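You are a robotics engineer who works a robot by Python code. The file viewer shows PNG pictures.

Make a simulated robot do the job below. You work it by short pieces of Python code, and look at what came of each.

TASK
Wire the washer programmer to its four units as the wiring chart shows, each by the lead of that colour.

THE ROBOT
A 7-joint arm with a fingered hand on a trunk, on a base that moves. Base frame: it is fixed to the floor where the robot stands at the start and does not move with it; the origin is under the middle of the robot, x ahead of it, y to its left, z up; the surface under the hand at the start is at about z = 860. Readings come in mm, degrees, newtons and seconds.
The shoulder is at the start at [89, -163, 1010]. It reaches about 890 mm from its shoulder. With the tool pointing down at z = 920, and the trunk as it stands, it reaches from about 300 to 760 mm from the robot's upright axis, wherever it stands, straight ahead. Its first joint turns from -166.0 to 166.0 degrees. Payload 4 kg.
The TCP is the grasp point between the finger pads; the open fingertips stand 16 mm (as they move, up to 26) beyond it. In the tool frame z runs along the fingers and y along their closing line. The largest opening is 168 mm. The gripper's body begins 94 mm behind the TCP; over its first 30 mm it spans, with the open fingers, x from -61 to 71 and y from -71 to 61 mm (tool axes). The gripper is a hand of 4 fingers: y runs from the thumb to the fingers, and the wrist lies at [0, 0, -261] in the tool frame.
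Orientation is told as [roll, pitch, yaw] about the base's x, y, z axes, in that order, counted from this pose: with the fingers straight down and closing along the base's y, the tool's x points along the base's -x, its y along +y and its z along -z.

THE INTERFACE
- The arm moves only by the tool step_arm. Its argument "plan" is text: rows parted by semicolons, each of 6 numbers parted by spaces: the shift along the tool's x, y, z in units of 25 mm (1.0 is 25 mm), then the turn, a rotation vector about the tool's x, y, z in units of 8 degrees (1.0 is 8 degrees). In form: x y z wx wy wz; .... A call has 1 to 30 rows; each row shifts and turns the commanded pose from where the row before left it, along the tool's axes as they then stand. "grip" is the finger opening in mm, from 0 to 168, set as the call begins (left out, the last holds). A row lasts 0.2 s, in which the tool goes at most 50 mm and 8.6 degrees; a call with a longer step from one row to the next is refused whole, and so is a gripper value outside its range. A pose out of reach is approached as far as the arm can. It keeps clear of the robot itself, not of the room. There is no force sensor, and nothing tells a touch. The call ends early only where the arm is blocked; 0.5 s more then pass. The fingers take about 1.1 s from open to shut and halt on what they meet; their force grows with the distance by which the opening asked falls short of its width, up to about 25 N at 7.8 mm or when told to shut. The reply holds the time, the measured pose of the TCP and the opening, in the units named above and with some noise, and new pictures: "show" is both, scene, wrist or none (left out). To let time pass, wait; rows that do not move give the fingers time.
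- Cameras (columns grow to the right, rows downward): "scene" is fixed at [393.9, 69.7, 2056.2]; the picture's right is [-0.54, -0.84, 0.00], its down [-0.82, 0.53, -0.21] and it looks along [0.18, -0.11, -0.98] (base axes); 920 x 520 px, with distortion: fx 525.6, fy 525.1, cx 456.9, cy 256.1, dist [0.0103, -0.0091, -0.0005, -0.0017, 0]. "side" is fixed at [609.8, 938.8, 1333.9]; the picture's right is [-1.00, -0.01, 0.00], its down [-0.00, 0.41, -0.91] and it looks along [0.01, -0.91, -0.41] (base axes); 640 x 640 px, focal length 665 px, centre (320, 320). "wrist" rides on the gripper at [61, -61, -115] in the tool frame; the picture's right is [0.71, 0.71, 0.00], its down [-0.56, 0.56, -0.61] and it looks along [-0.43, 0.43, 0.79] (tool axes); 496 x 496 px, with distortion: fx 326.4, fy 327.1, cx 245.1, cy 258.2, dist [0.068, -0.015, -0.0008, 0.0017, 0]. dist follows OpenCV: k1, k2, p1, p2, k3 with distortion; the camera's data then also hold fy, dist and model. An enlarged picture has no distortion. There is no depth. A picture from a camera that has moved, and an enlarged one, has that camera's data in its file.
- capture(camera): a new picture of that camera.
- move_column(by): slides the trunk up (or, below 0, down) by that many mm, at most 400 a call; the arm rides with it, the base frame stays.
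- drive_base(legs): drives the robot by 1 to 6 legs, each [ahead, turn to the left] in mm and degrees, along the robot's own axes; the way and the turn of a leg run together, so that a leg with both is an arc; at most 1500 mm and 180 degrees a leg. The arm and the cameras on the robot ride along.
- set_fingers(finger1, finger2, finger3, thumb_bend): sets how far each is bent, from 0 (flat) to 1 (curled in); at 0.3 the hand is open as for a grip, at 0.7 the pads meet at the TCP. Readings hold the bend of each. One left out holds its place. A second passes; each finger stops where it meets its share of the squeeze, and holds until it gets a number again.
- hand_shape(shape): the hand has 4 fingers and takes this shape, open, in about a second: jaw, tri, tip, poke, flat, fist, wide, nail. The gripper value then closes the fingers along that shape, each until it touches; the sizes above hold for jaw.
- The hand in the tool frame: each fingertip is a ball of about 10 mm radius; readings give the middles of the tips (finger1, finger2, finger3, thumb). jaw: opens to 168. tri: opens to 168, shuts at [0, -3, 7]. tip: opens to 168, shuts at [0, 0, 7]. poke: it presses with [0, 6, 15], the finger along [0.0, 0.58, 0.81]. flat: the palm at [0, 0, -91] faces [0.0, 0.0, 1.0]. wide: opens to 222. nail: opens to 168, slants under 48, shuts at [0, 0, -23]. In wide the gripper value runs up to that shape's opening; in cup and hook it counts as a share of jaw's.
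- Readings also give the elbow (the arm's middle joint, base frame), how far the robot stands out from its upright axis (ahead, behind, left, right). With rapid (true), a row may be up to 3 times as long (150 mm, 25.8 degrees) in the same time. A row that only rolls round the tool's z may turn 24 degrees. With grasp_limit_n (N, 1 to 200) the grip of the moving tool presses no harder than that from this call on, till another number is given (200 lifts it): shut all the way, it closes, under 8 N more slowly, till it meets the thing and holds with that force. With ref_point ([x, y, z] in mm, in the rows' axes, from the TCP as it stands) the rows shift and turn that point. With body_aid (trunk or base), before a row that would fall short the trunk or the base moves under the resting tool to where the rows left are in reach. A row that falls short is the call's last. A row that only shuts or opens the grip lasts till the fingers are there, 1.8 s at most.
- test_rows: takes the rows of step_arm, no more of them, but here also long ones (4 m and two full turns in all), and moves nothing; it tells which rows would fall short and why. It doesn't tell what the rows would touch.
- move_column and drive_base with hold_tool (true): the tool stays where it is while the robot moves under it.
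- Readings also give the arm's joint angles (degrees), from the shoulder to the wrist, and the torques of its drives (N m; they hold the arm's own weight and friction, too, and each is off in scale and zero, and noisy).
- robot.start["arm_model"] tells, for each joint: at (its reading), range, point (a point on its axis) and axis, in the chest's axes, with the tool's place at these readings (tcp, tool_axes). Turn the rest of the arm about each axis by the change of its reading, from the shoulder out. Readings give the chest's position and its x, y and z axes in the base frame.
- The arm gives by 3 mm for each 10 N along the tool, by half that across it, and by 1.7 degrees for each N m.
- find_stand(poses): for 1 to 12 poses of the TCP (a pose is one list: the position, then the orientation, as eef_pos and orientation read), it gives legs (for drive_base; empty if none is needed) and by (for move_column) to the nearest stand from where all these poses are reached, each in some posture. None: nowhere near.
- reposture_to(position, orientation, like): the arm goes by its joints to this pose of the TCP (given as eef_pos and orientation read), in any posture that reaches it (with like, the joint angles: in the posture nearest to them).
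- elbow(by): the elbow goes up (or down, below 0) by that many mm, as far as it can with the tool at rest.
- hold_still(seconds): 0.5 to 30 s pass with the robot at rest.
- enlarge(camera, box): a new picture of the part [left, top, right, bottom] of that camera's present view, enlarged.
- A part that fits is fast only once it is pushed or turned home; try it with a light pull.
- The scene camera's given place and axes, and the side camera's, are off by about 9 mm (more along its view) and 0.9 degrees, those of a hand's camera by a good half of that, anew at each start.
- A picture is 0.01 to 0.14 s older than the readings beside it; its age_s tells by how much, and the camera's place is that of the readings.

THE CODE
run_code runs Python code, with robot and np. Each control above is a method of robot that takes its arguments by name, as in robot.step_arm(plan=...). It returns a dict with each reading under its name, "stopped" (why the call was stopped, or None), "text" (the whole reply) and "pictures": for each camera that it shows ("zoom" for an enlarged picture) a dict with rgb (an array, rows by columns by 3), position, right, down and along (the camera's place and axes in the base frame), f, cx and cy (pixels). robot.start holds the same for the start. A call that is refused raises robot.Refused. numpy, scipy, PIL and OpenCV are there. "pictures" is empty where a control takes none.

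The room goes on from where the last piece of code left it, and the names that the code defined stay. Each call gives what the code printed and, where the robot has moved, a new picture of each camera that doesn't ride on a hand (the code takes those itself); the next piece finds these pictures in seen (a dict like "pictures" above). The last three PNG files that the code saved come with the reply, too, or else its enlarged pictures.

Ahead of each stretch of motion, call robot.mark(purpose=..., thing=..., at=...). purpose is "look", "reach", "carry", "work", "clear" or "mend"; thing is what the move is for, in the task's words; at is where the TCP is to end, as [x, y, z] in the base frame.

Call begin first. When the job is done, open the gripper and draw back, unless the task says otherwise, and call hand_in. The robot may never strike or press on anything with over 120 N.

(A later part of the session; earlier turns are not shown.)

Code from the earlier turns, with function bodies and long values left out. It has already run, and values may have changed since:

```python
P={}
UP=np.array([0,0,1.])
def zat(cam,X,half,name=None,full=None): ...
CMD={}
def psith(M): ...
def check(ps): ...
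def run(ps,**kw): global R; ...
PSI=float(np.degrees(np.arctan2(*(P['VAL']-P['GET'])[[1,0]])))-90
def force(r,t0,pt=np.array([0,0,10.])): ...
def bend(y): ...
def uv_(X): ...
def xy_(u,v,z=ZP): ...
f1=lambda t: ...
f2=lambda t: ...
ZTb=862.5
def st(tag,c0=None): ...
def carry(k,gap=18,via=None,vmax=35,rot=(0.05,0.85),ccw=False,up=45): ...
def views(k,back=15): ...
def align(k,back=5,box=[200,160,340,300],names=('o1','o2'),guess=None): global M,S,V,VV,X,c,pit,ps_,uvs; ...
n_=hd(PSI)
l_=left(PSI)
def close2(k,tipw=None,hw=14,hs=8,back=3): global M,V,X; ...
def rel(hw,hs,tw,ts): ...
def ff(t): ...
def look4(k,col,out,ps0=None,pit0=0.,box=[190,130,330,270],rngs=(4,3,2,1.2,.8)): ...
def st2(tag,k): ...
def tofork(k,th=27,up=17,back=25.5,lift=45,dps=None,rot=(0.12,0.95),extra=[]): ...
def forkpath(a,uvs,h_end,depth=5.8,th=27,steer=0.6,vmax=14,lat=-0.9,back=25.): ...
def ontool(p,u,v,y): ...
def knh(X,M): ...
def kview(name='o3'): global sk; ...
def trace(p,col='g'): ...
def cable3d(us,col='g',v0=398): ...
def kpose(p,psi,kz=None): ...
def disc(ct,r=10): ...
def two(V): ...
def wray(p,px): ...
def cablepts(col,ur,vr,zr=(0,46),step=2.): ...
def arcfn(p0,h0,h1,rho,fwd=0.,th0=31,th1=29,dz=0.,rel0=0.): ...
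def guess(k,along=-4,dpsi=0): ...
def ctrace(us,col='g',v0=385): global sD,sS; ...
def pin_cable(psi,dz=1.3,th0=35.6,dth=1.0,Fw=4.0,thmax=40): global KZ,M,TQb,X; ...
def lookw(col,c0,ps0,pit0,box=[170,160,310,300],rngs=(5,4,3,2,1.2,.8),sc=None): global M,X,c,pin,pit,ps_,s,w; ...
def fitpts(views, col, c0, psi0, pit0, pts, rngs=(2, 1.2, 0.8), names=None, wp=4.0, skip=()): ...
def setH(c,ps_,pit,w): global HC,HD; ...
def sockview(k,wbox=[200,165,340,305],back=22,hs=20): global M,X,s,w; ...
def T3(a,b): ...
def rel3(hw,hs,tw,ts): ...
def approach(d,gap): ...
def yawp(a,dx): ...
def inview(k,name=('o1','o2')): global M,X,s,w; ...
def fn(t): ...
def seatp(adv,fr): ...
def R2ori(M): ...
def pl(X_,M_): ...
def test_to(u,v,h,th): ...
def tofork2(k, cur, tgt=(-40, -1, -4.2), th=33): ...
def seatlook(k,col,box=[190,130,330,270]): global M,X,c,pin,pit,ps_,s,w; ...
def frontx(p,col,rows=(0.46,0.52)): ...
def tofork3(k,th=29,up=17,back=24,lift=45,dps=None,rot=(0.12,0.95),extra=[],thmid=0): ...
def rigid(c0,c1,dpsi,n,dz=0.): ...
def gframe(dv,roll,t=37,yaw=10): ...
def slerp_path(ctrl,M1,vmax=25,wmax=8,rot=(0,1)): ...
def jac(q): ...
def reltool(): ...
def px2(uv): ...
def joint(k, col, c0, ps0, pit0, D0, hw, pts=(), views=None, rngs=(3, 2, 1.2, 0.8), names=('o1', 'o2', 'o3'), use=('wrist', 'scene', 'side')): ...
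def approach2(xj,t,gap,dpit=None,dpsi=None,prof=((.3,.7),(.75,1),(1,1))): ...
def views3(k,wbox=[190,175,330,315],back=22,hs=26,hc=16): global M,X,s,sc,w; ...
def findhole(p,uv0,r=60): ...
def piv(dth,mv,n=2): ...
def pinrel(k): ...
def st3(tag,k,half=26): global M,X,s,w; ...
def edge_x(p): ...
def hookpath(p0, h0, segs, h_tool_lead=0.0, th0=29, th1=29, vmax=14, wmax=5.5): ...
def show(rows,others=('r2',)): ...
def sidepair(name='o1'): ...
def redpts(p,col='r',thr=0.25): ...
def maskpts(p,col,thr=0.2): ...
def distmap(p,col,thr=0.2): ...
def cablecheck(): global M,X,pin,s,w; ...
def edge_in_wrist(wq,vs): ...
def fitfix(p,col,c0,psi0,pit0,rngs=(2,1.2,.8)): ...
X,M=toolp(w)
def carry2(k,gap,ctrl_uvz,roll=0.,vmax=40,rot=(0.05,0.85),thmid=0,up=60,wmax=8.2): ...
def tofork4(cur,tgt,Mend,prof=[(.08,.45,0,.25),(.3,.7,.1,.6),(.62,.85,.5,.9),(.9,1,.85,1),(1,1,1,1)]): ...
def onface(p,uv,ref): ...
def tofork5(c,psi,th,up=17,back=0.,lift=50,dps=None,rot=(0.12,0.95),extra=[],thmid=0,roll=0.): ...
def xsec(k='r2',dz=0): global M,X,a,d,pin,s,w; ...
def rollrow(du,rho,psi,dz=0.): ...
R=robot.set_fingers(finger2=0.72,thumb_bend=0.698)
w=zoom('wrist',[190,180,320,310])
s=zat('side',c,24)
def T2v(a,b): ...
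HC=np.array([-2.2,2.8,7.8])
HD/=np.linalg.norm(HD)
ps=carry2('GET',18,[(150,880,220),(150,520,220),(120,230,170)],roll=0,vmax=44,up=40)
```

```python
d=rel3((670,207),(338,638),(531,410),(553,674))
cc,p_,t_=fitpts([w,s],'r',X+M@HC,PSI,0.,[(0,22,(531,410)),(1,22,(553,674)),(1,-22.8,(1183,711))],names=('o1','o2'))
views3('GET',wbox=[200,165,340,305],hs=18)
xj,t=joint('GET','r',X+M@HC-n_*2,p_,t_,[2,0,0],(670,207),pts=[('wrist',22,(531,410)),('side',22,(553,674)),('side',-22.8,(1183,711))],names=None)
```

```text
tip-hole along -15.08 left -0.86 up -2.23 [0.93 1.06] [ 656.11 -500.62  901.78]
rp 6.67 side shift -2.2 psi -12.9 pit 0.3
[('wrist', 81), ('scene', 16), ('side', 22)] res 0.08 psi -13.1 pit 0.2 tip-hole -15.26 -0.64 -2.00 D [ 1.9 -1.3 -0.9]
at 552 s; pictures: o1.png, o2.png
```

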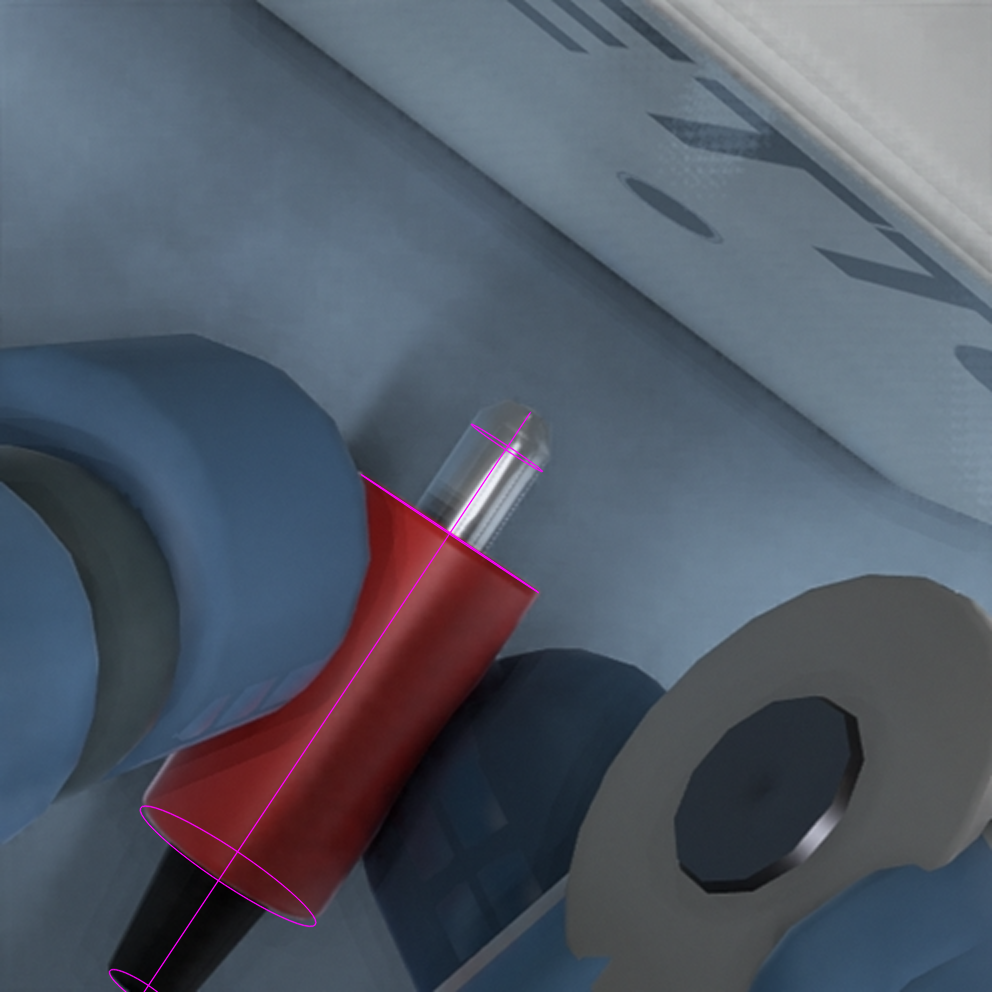

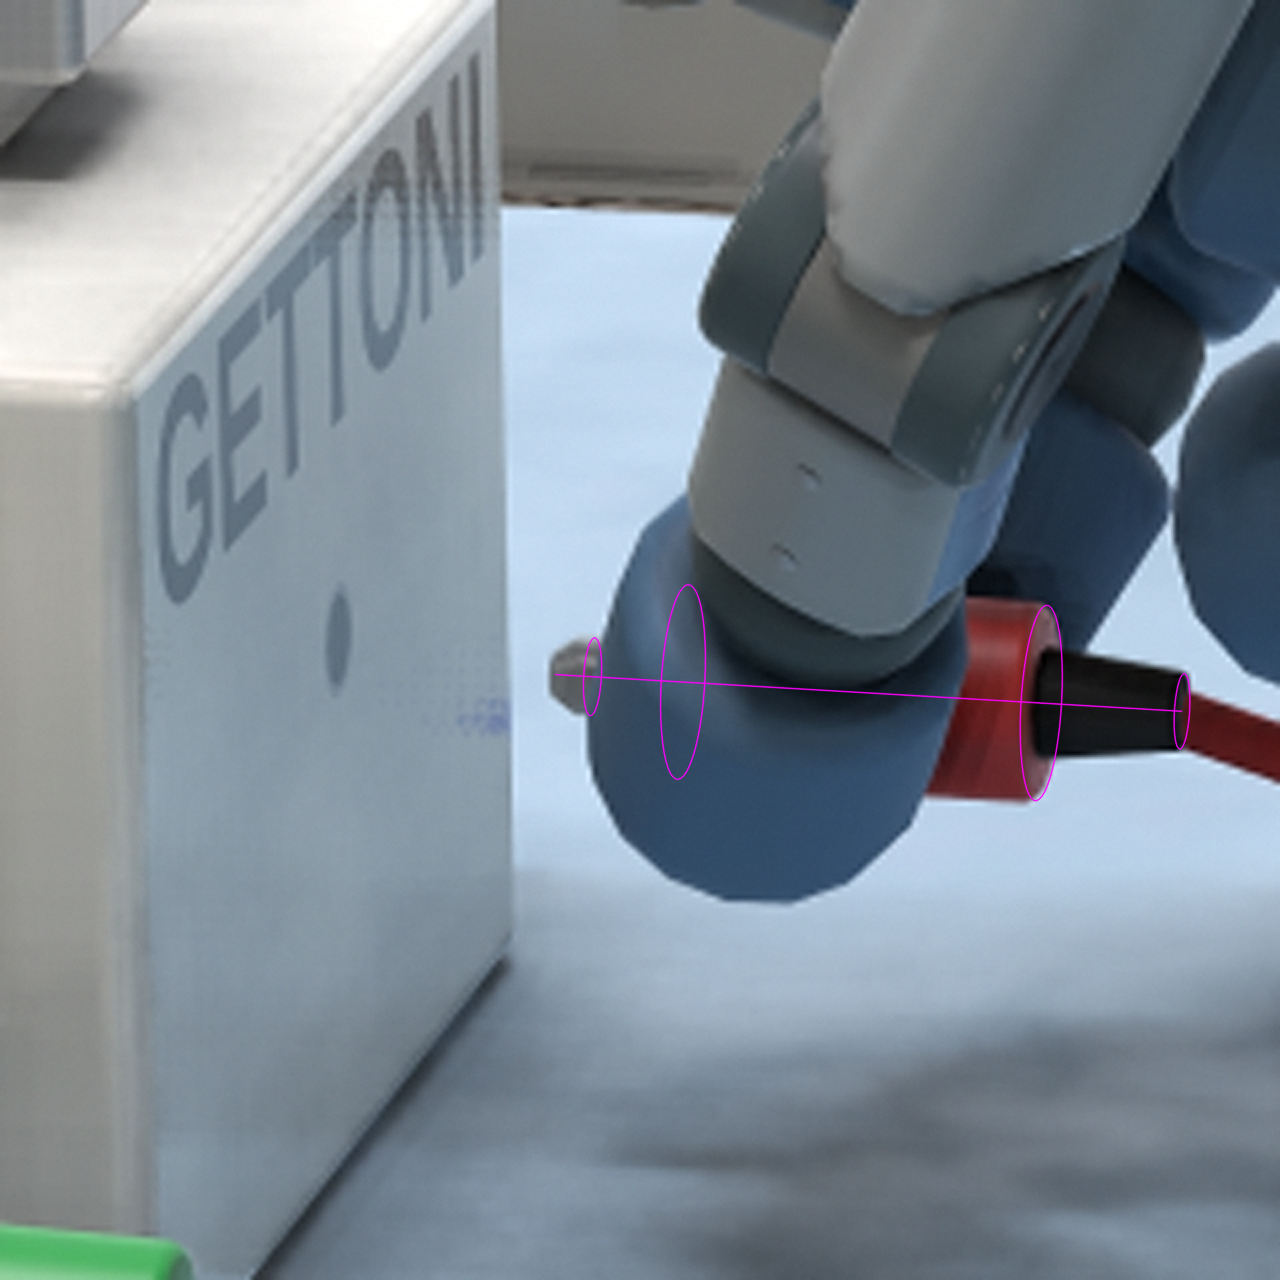

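```python
setH(cc,p_,t_,w)
approach((np.array(d)+t)/2,2.5); sockview('GET',hs=18); zat('side',P['GET']+UP*55,30,'o3');
```

```text
HC [-2.25  3.4   8.25] HD [ 0.88 -0.1   0.46] yaw rel 5.7 tilt rel 27.4
t 553.3 pos [630.8, -489.0, 908.9] err [1.77, 0.3, -3.18] [-0.01, -0.16, 0.1] q [4.2, 57.4, 57.6, 52.8, -26.3, 45.1, 69.6] stopped None
at 553 s; pictures: scene, side, o1.png, o2.png, o3.png
```

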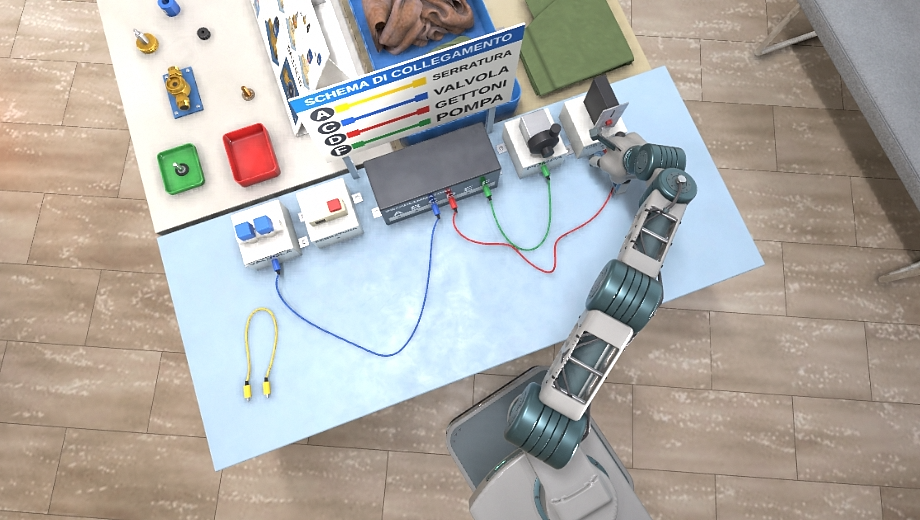

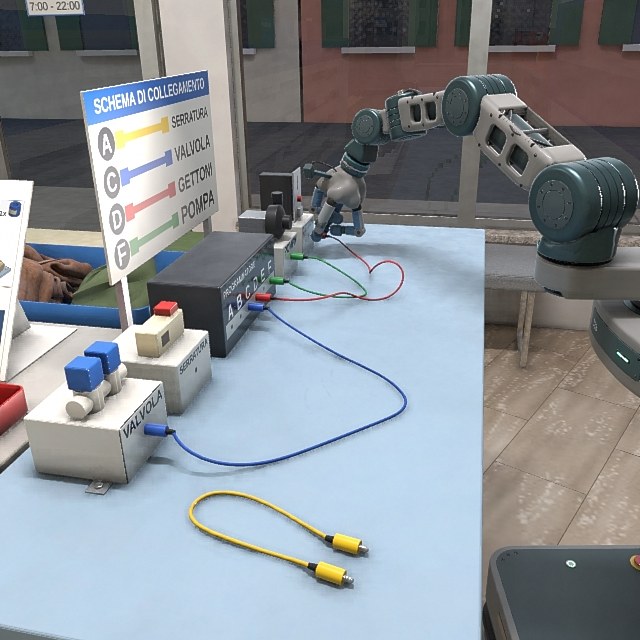

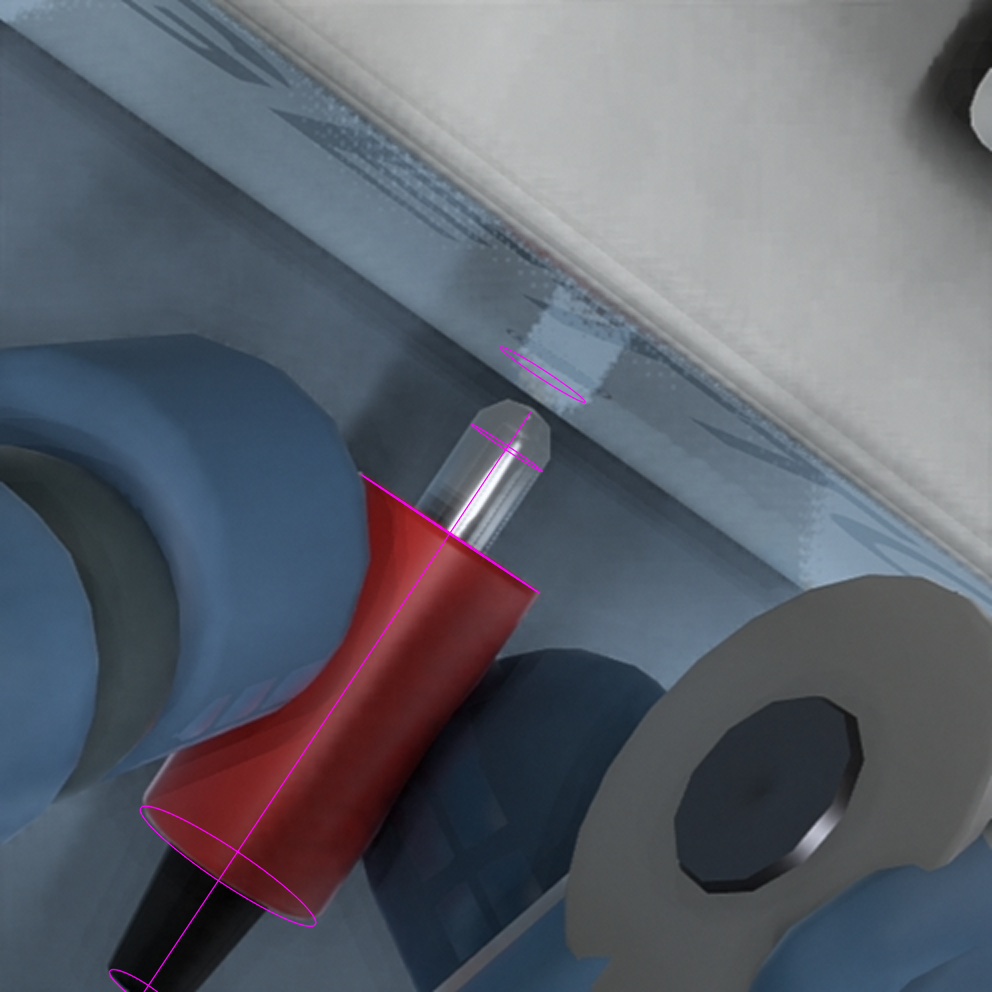

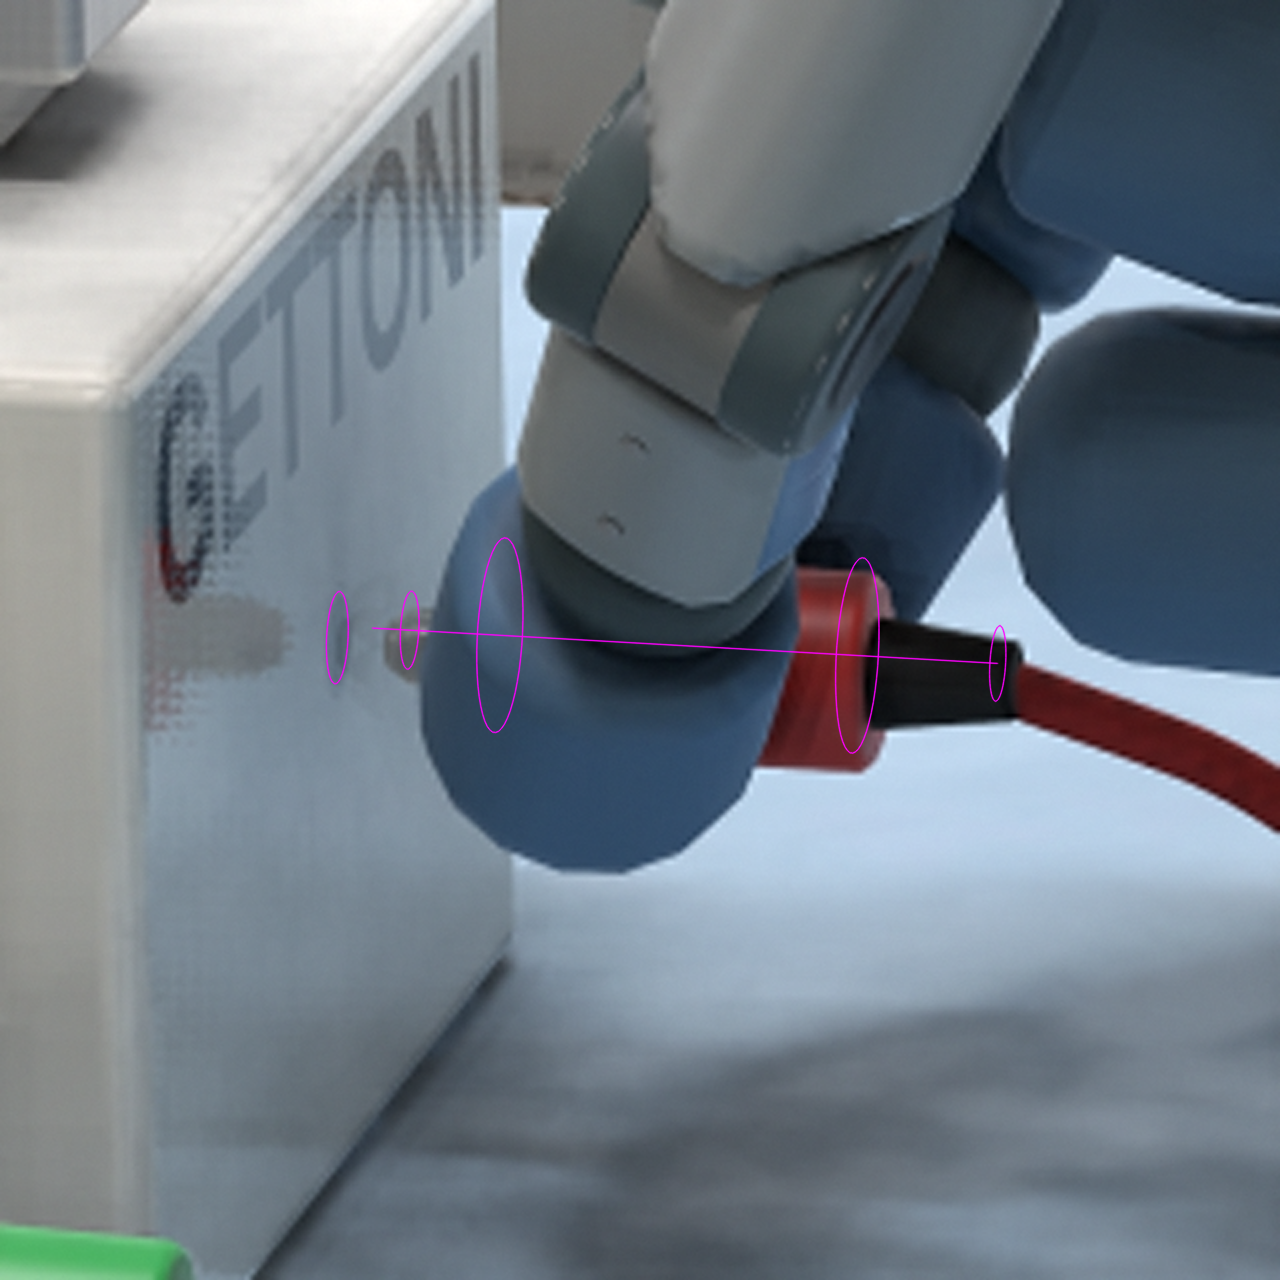

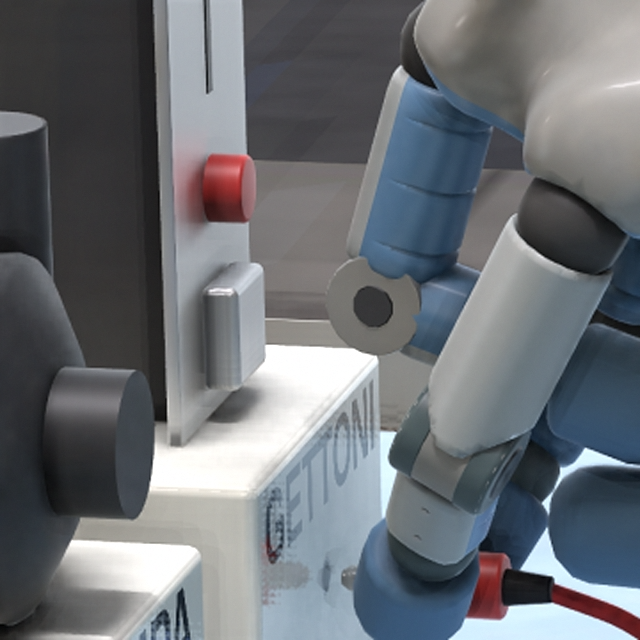

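```python
d=rel3((559.5,364),(338,638),(531,410),(387,644))
robot.mark(purpose='work',thing='push red plug into GETTONI',at=[float(v) for v in CMD['X']+n_*9])
X0=CMD['X'].copy(); M0=CMD['M'].copy(); TQb=np.array(R['joint torques']); lat=-(d-(d@n_)*n_); gap=-d@n_
run([(X0+lat+n_*1.2,M0),(X0+lat+n_*(gap+.8),M0),(X0+lat+n_*(gap+3.8),M0),(X0+lat+n_*(gap+7.0),M0)])
print(force(R,TQb),R['fingertips'][1::2]); sockview('GET',hs=18)
```

```text
tip-hole along -3.42 left -0.30 up -0.37 [0.52 0.55] [ 655.7  -500.76  901.64]
t 554.4 pos [637.1, -492.8, 909.3] err [-2.17, -1.55, -3.14] [0.14, 0.01, 0.15] q [6.0, 54.6, 58.5, 51.1, -26.1, 46.0, 70.7] stopped None
[-7.3  2.4  1.5] [[0.0, 18.2, 9.1], [-0.1, -10.2, 7.0]]
at 554 s; pictures: scene, side, o1.png, o2.png
```

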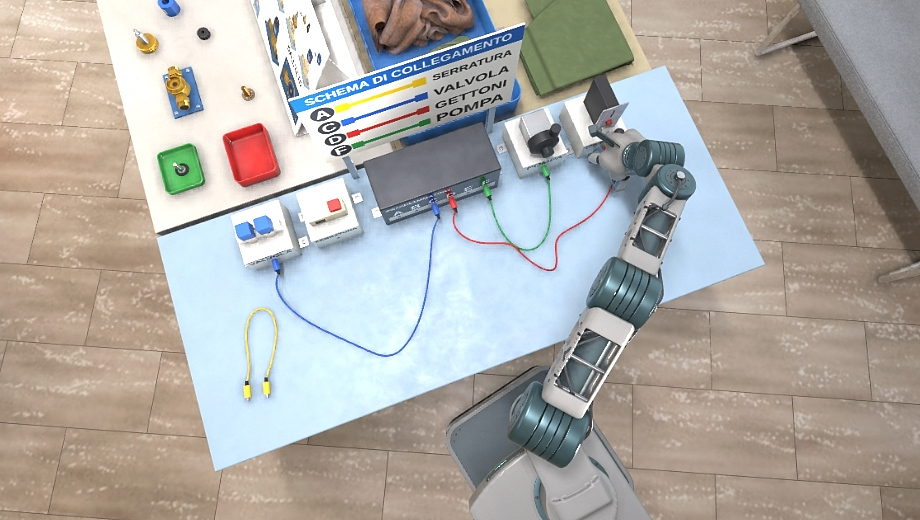

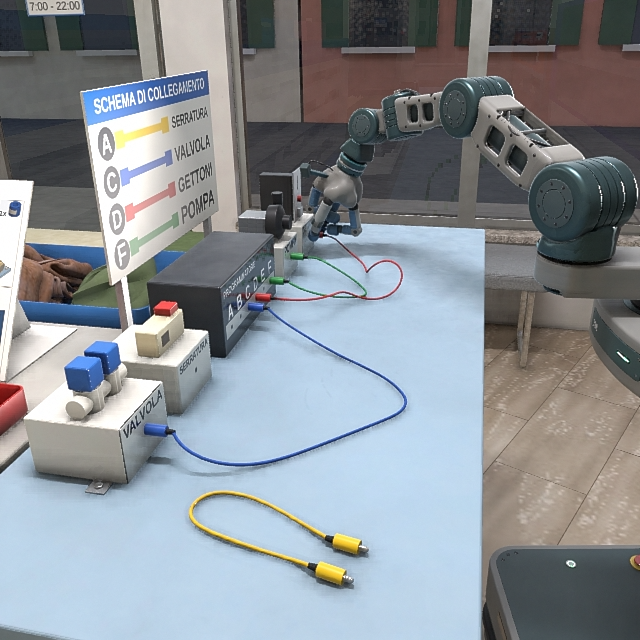

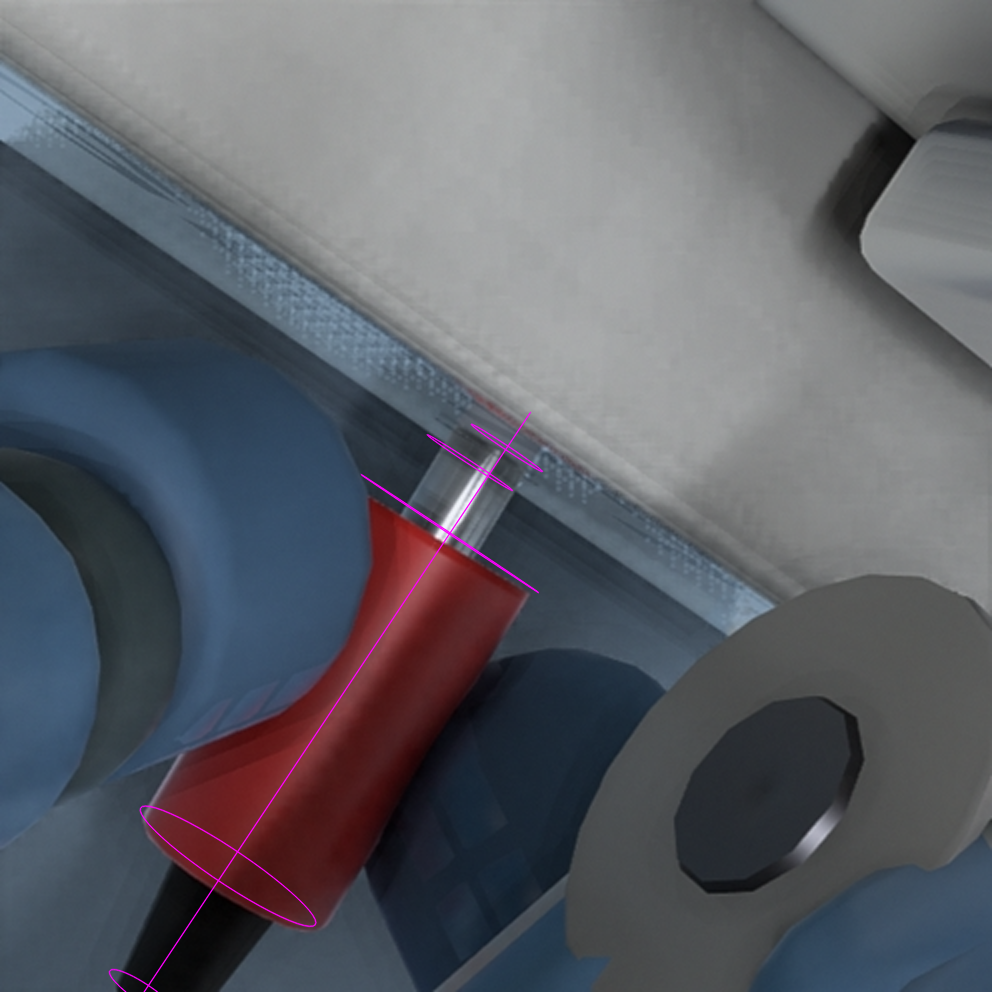

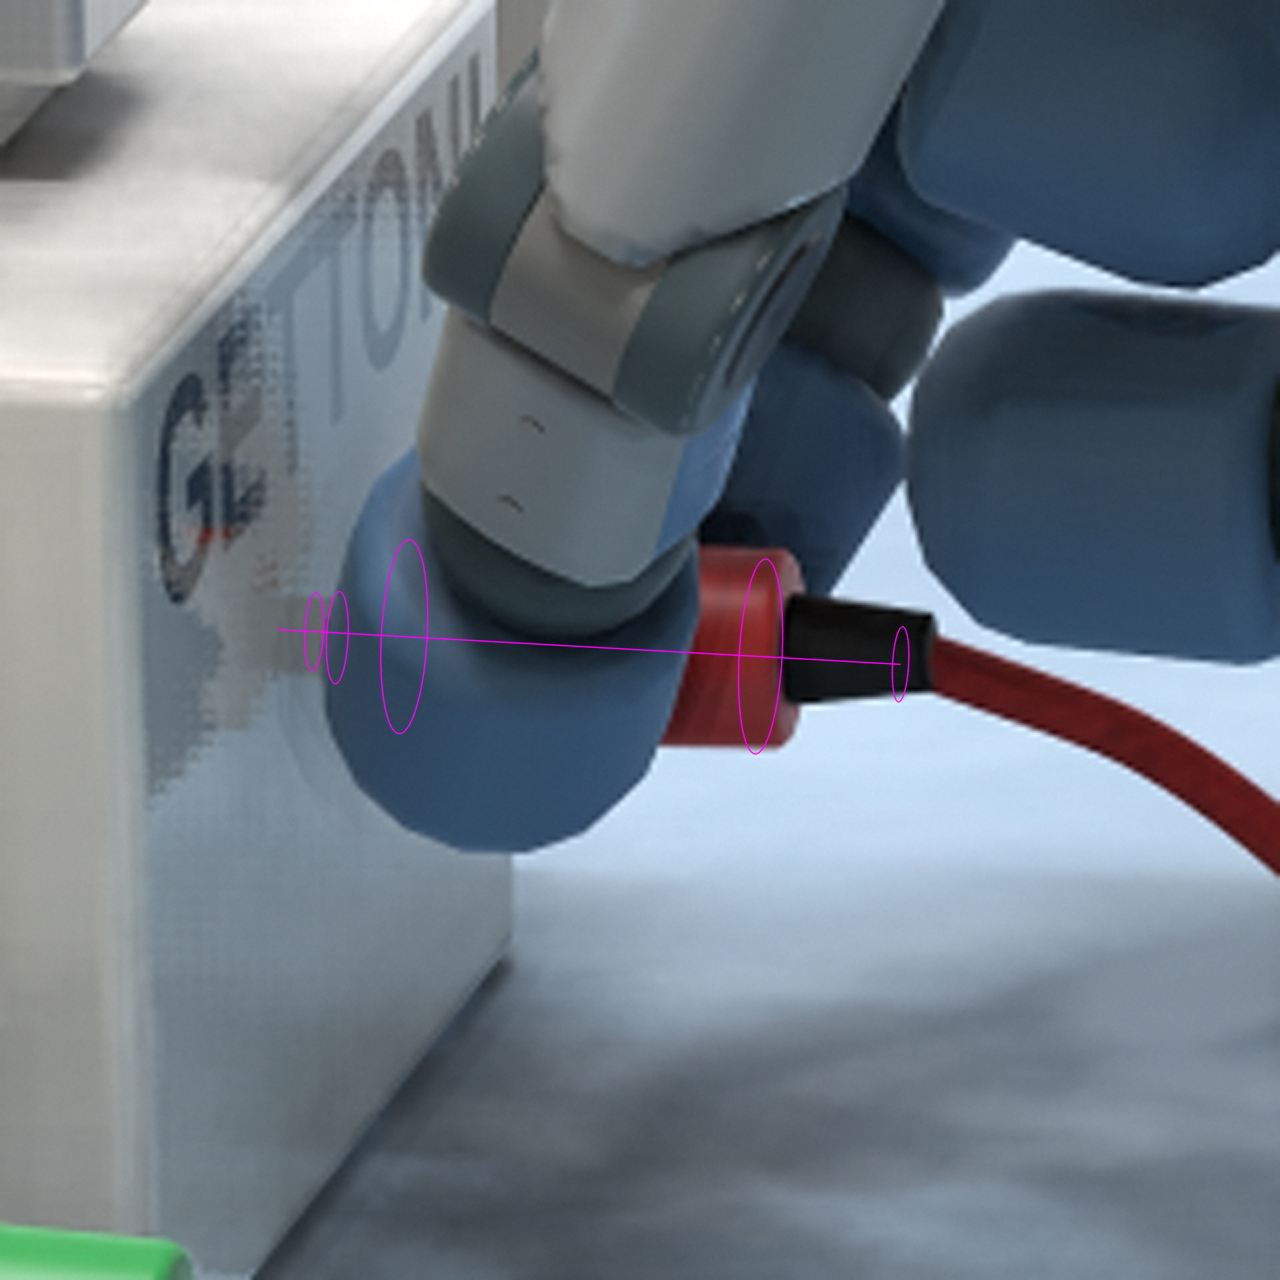

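```python
X0=CMD['X'].copy()
run([(X0+n_*1.3+l_*.3-UP*.3,M0),(X0+n_*2.6+l_*.5-UP*.5,M0)]); print(force(R,TQb),R['fingertips'][1::2]); sockview('GET',hs=18)
```

```text
t 555.0 pos [639.4, -490.8, 908.4] err [-2.52, 0.52, -3.55] [0.05, 0.03, 0.1] q [6.4, 53.9, 58.8, 50.6, -25.9, 46.1, 71.0] stopped None
[-11.2   3.1   2.8] [[0.0, 18.2, 9.1], [0.5, -8.7, 7.4]]
at 555 s; pictures: scene, side, o1.png, o2.png
```

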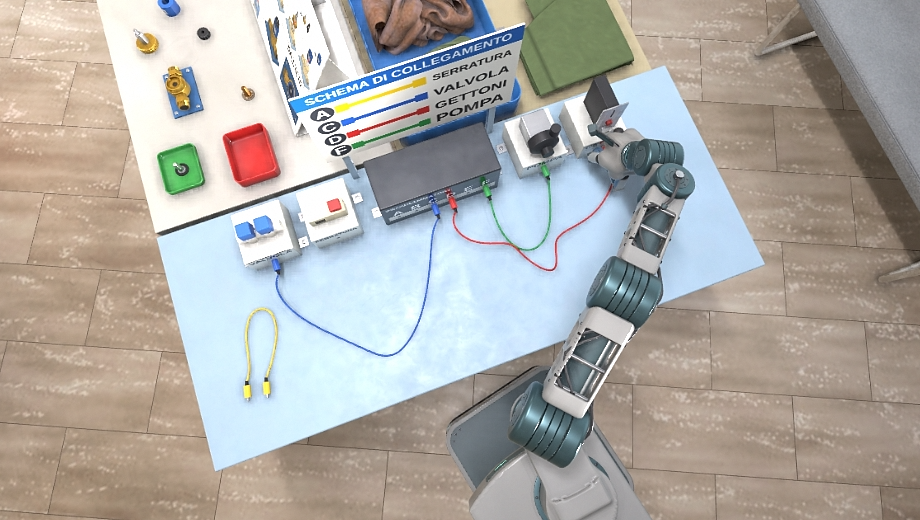

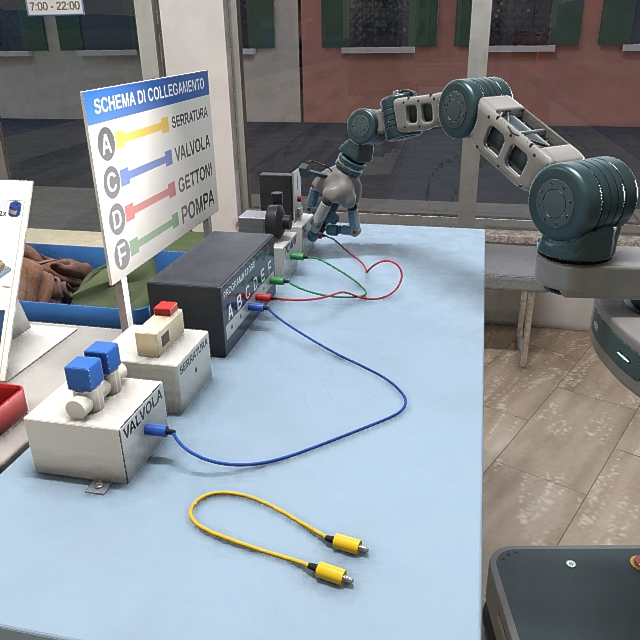

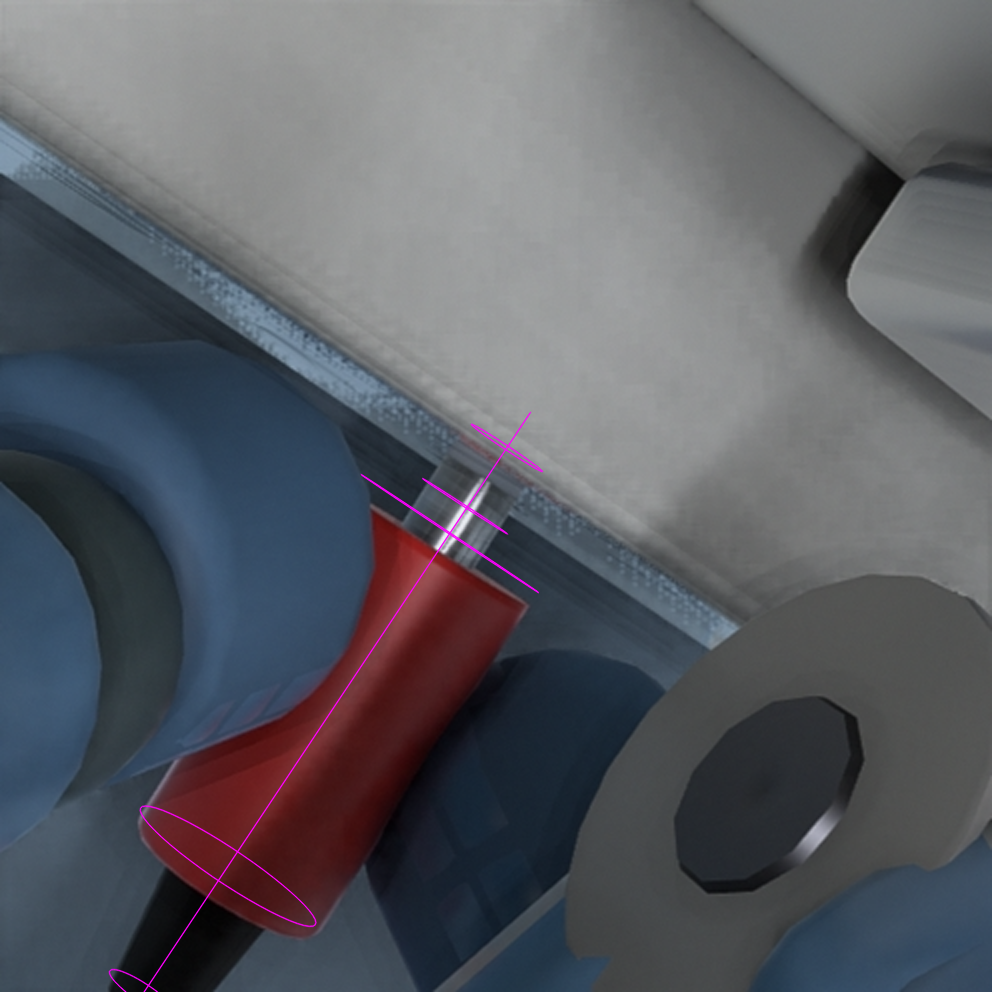

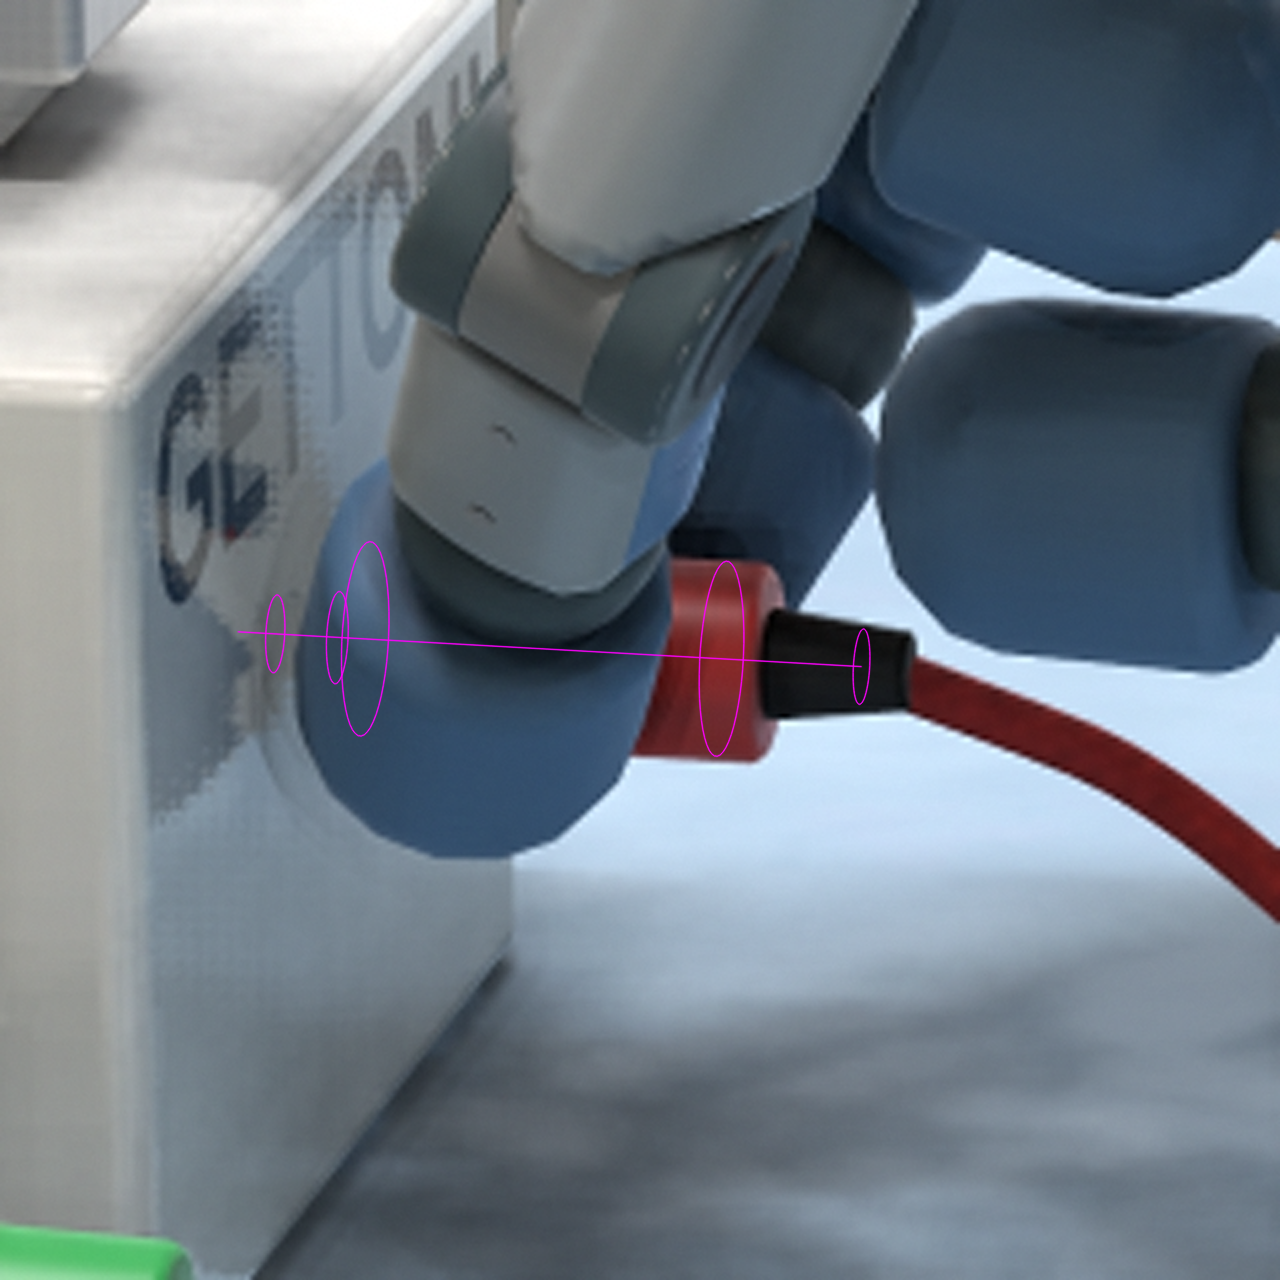

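```python
X0=CMD['X'].copy()
run([(X0-n_*1.5,M0),(X0-n_*3+l_*.3,M0)]); print(force(R,TQb))
R=robot.set_fingers(finger2=bend(23),thumb_bend=bend(17)); TQb=np.array(R['joint torques']); print(R['fingertips'][1::2])
views3('GET',wbox=[190,190,330,330],hs=18)
xj,t=joint('GET','r',P['GET']-n_*18,PSI,0.,[2,-1,-.5],None); cur,rr=pinrel('GET'); print(CMD['X']-X)
```

```text
t 555.7 pos [639.6, -490.5, 909.4] err [0.55, -0.12, -2.55] [-0.01, -0.16, 0.1] q [5.8, 54.7, 58.5, 51.2, -25.9, 45.6, 70.6] stopped None
[-3.4  0.2  1.2]
[[0.5, 24.5, 6.7], [-0.9, -17.6, 7.7]]
[('wrist', 110), ('scene', 25), ('side', 37)] res 0.06 psi -12.0 pit 3.7 tip-hole 4.49 0.17 1.04 D [-0.5 -0.8 -2.4]
pinch rel socket -13.6 5.2 4.0  rel rear centre 16.6 5.3 5.2
[-0.46  0.95  2.02]
at 557 s; pictures: scene, side, o1.png, o2.png, o3.png
```

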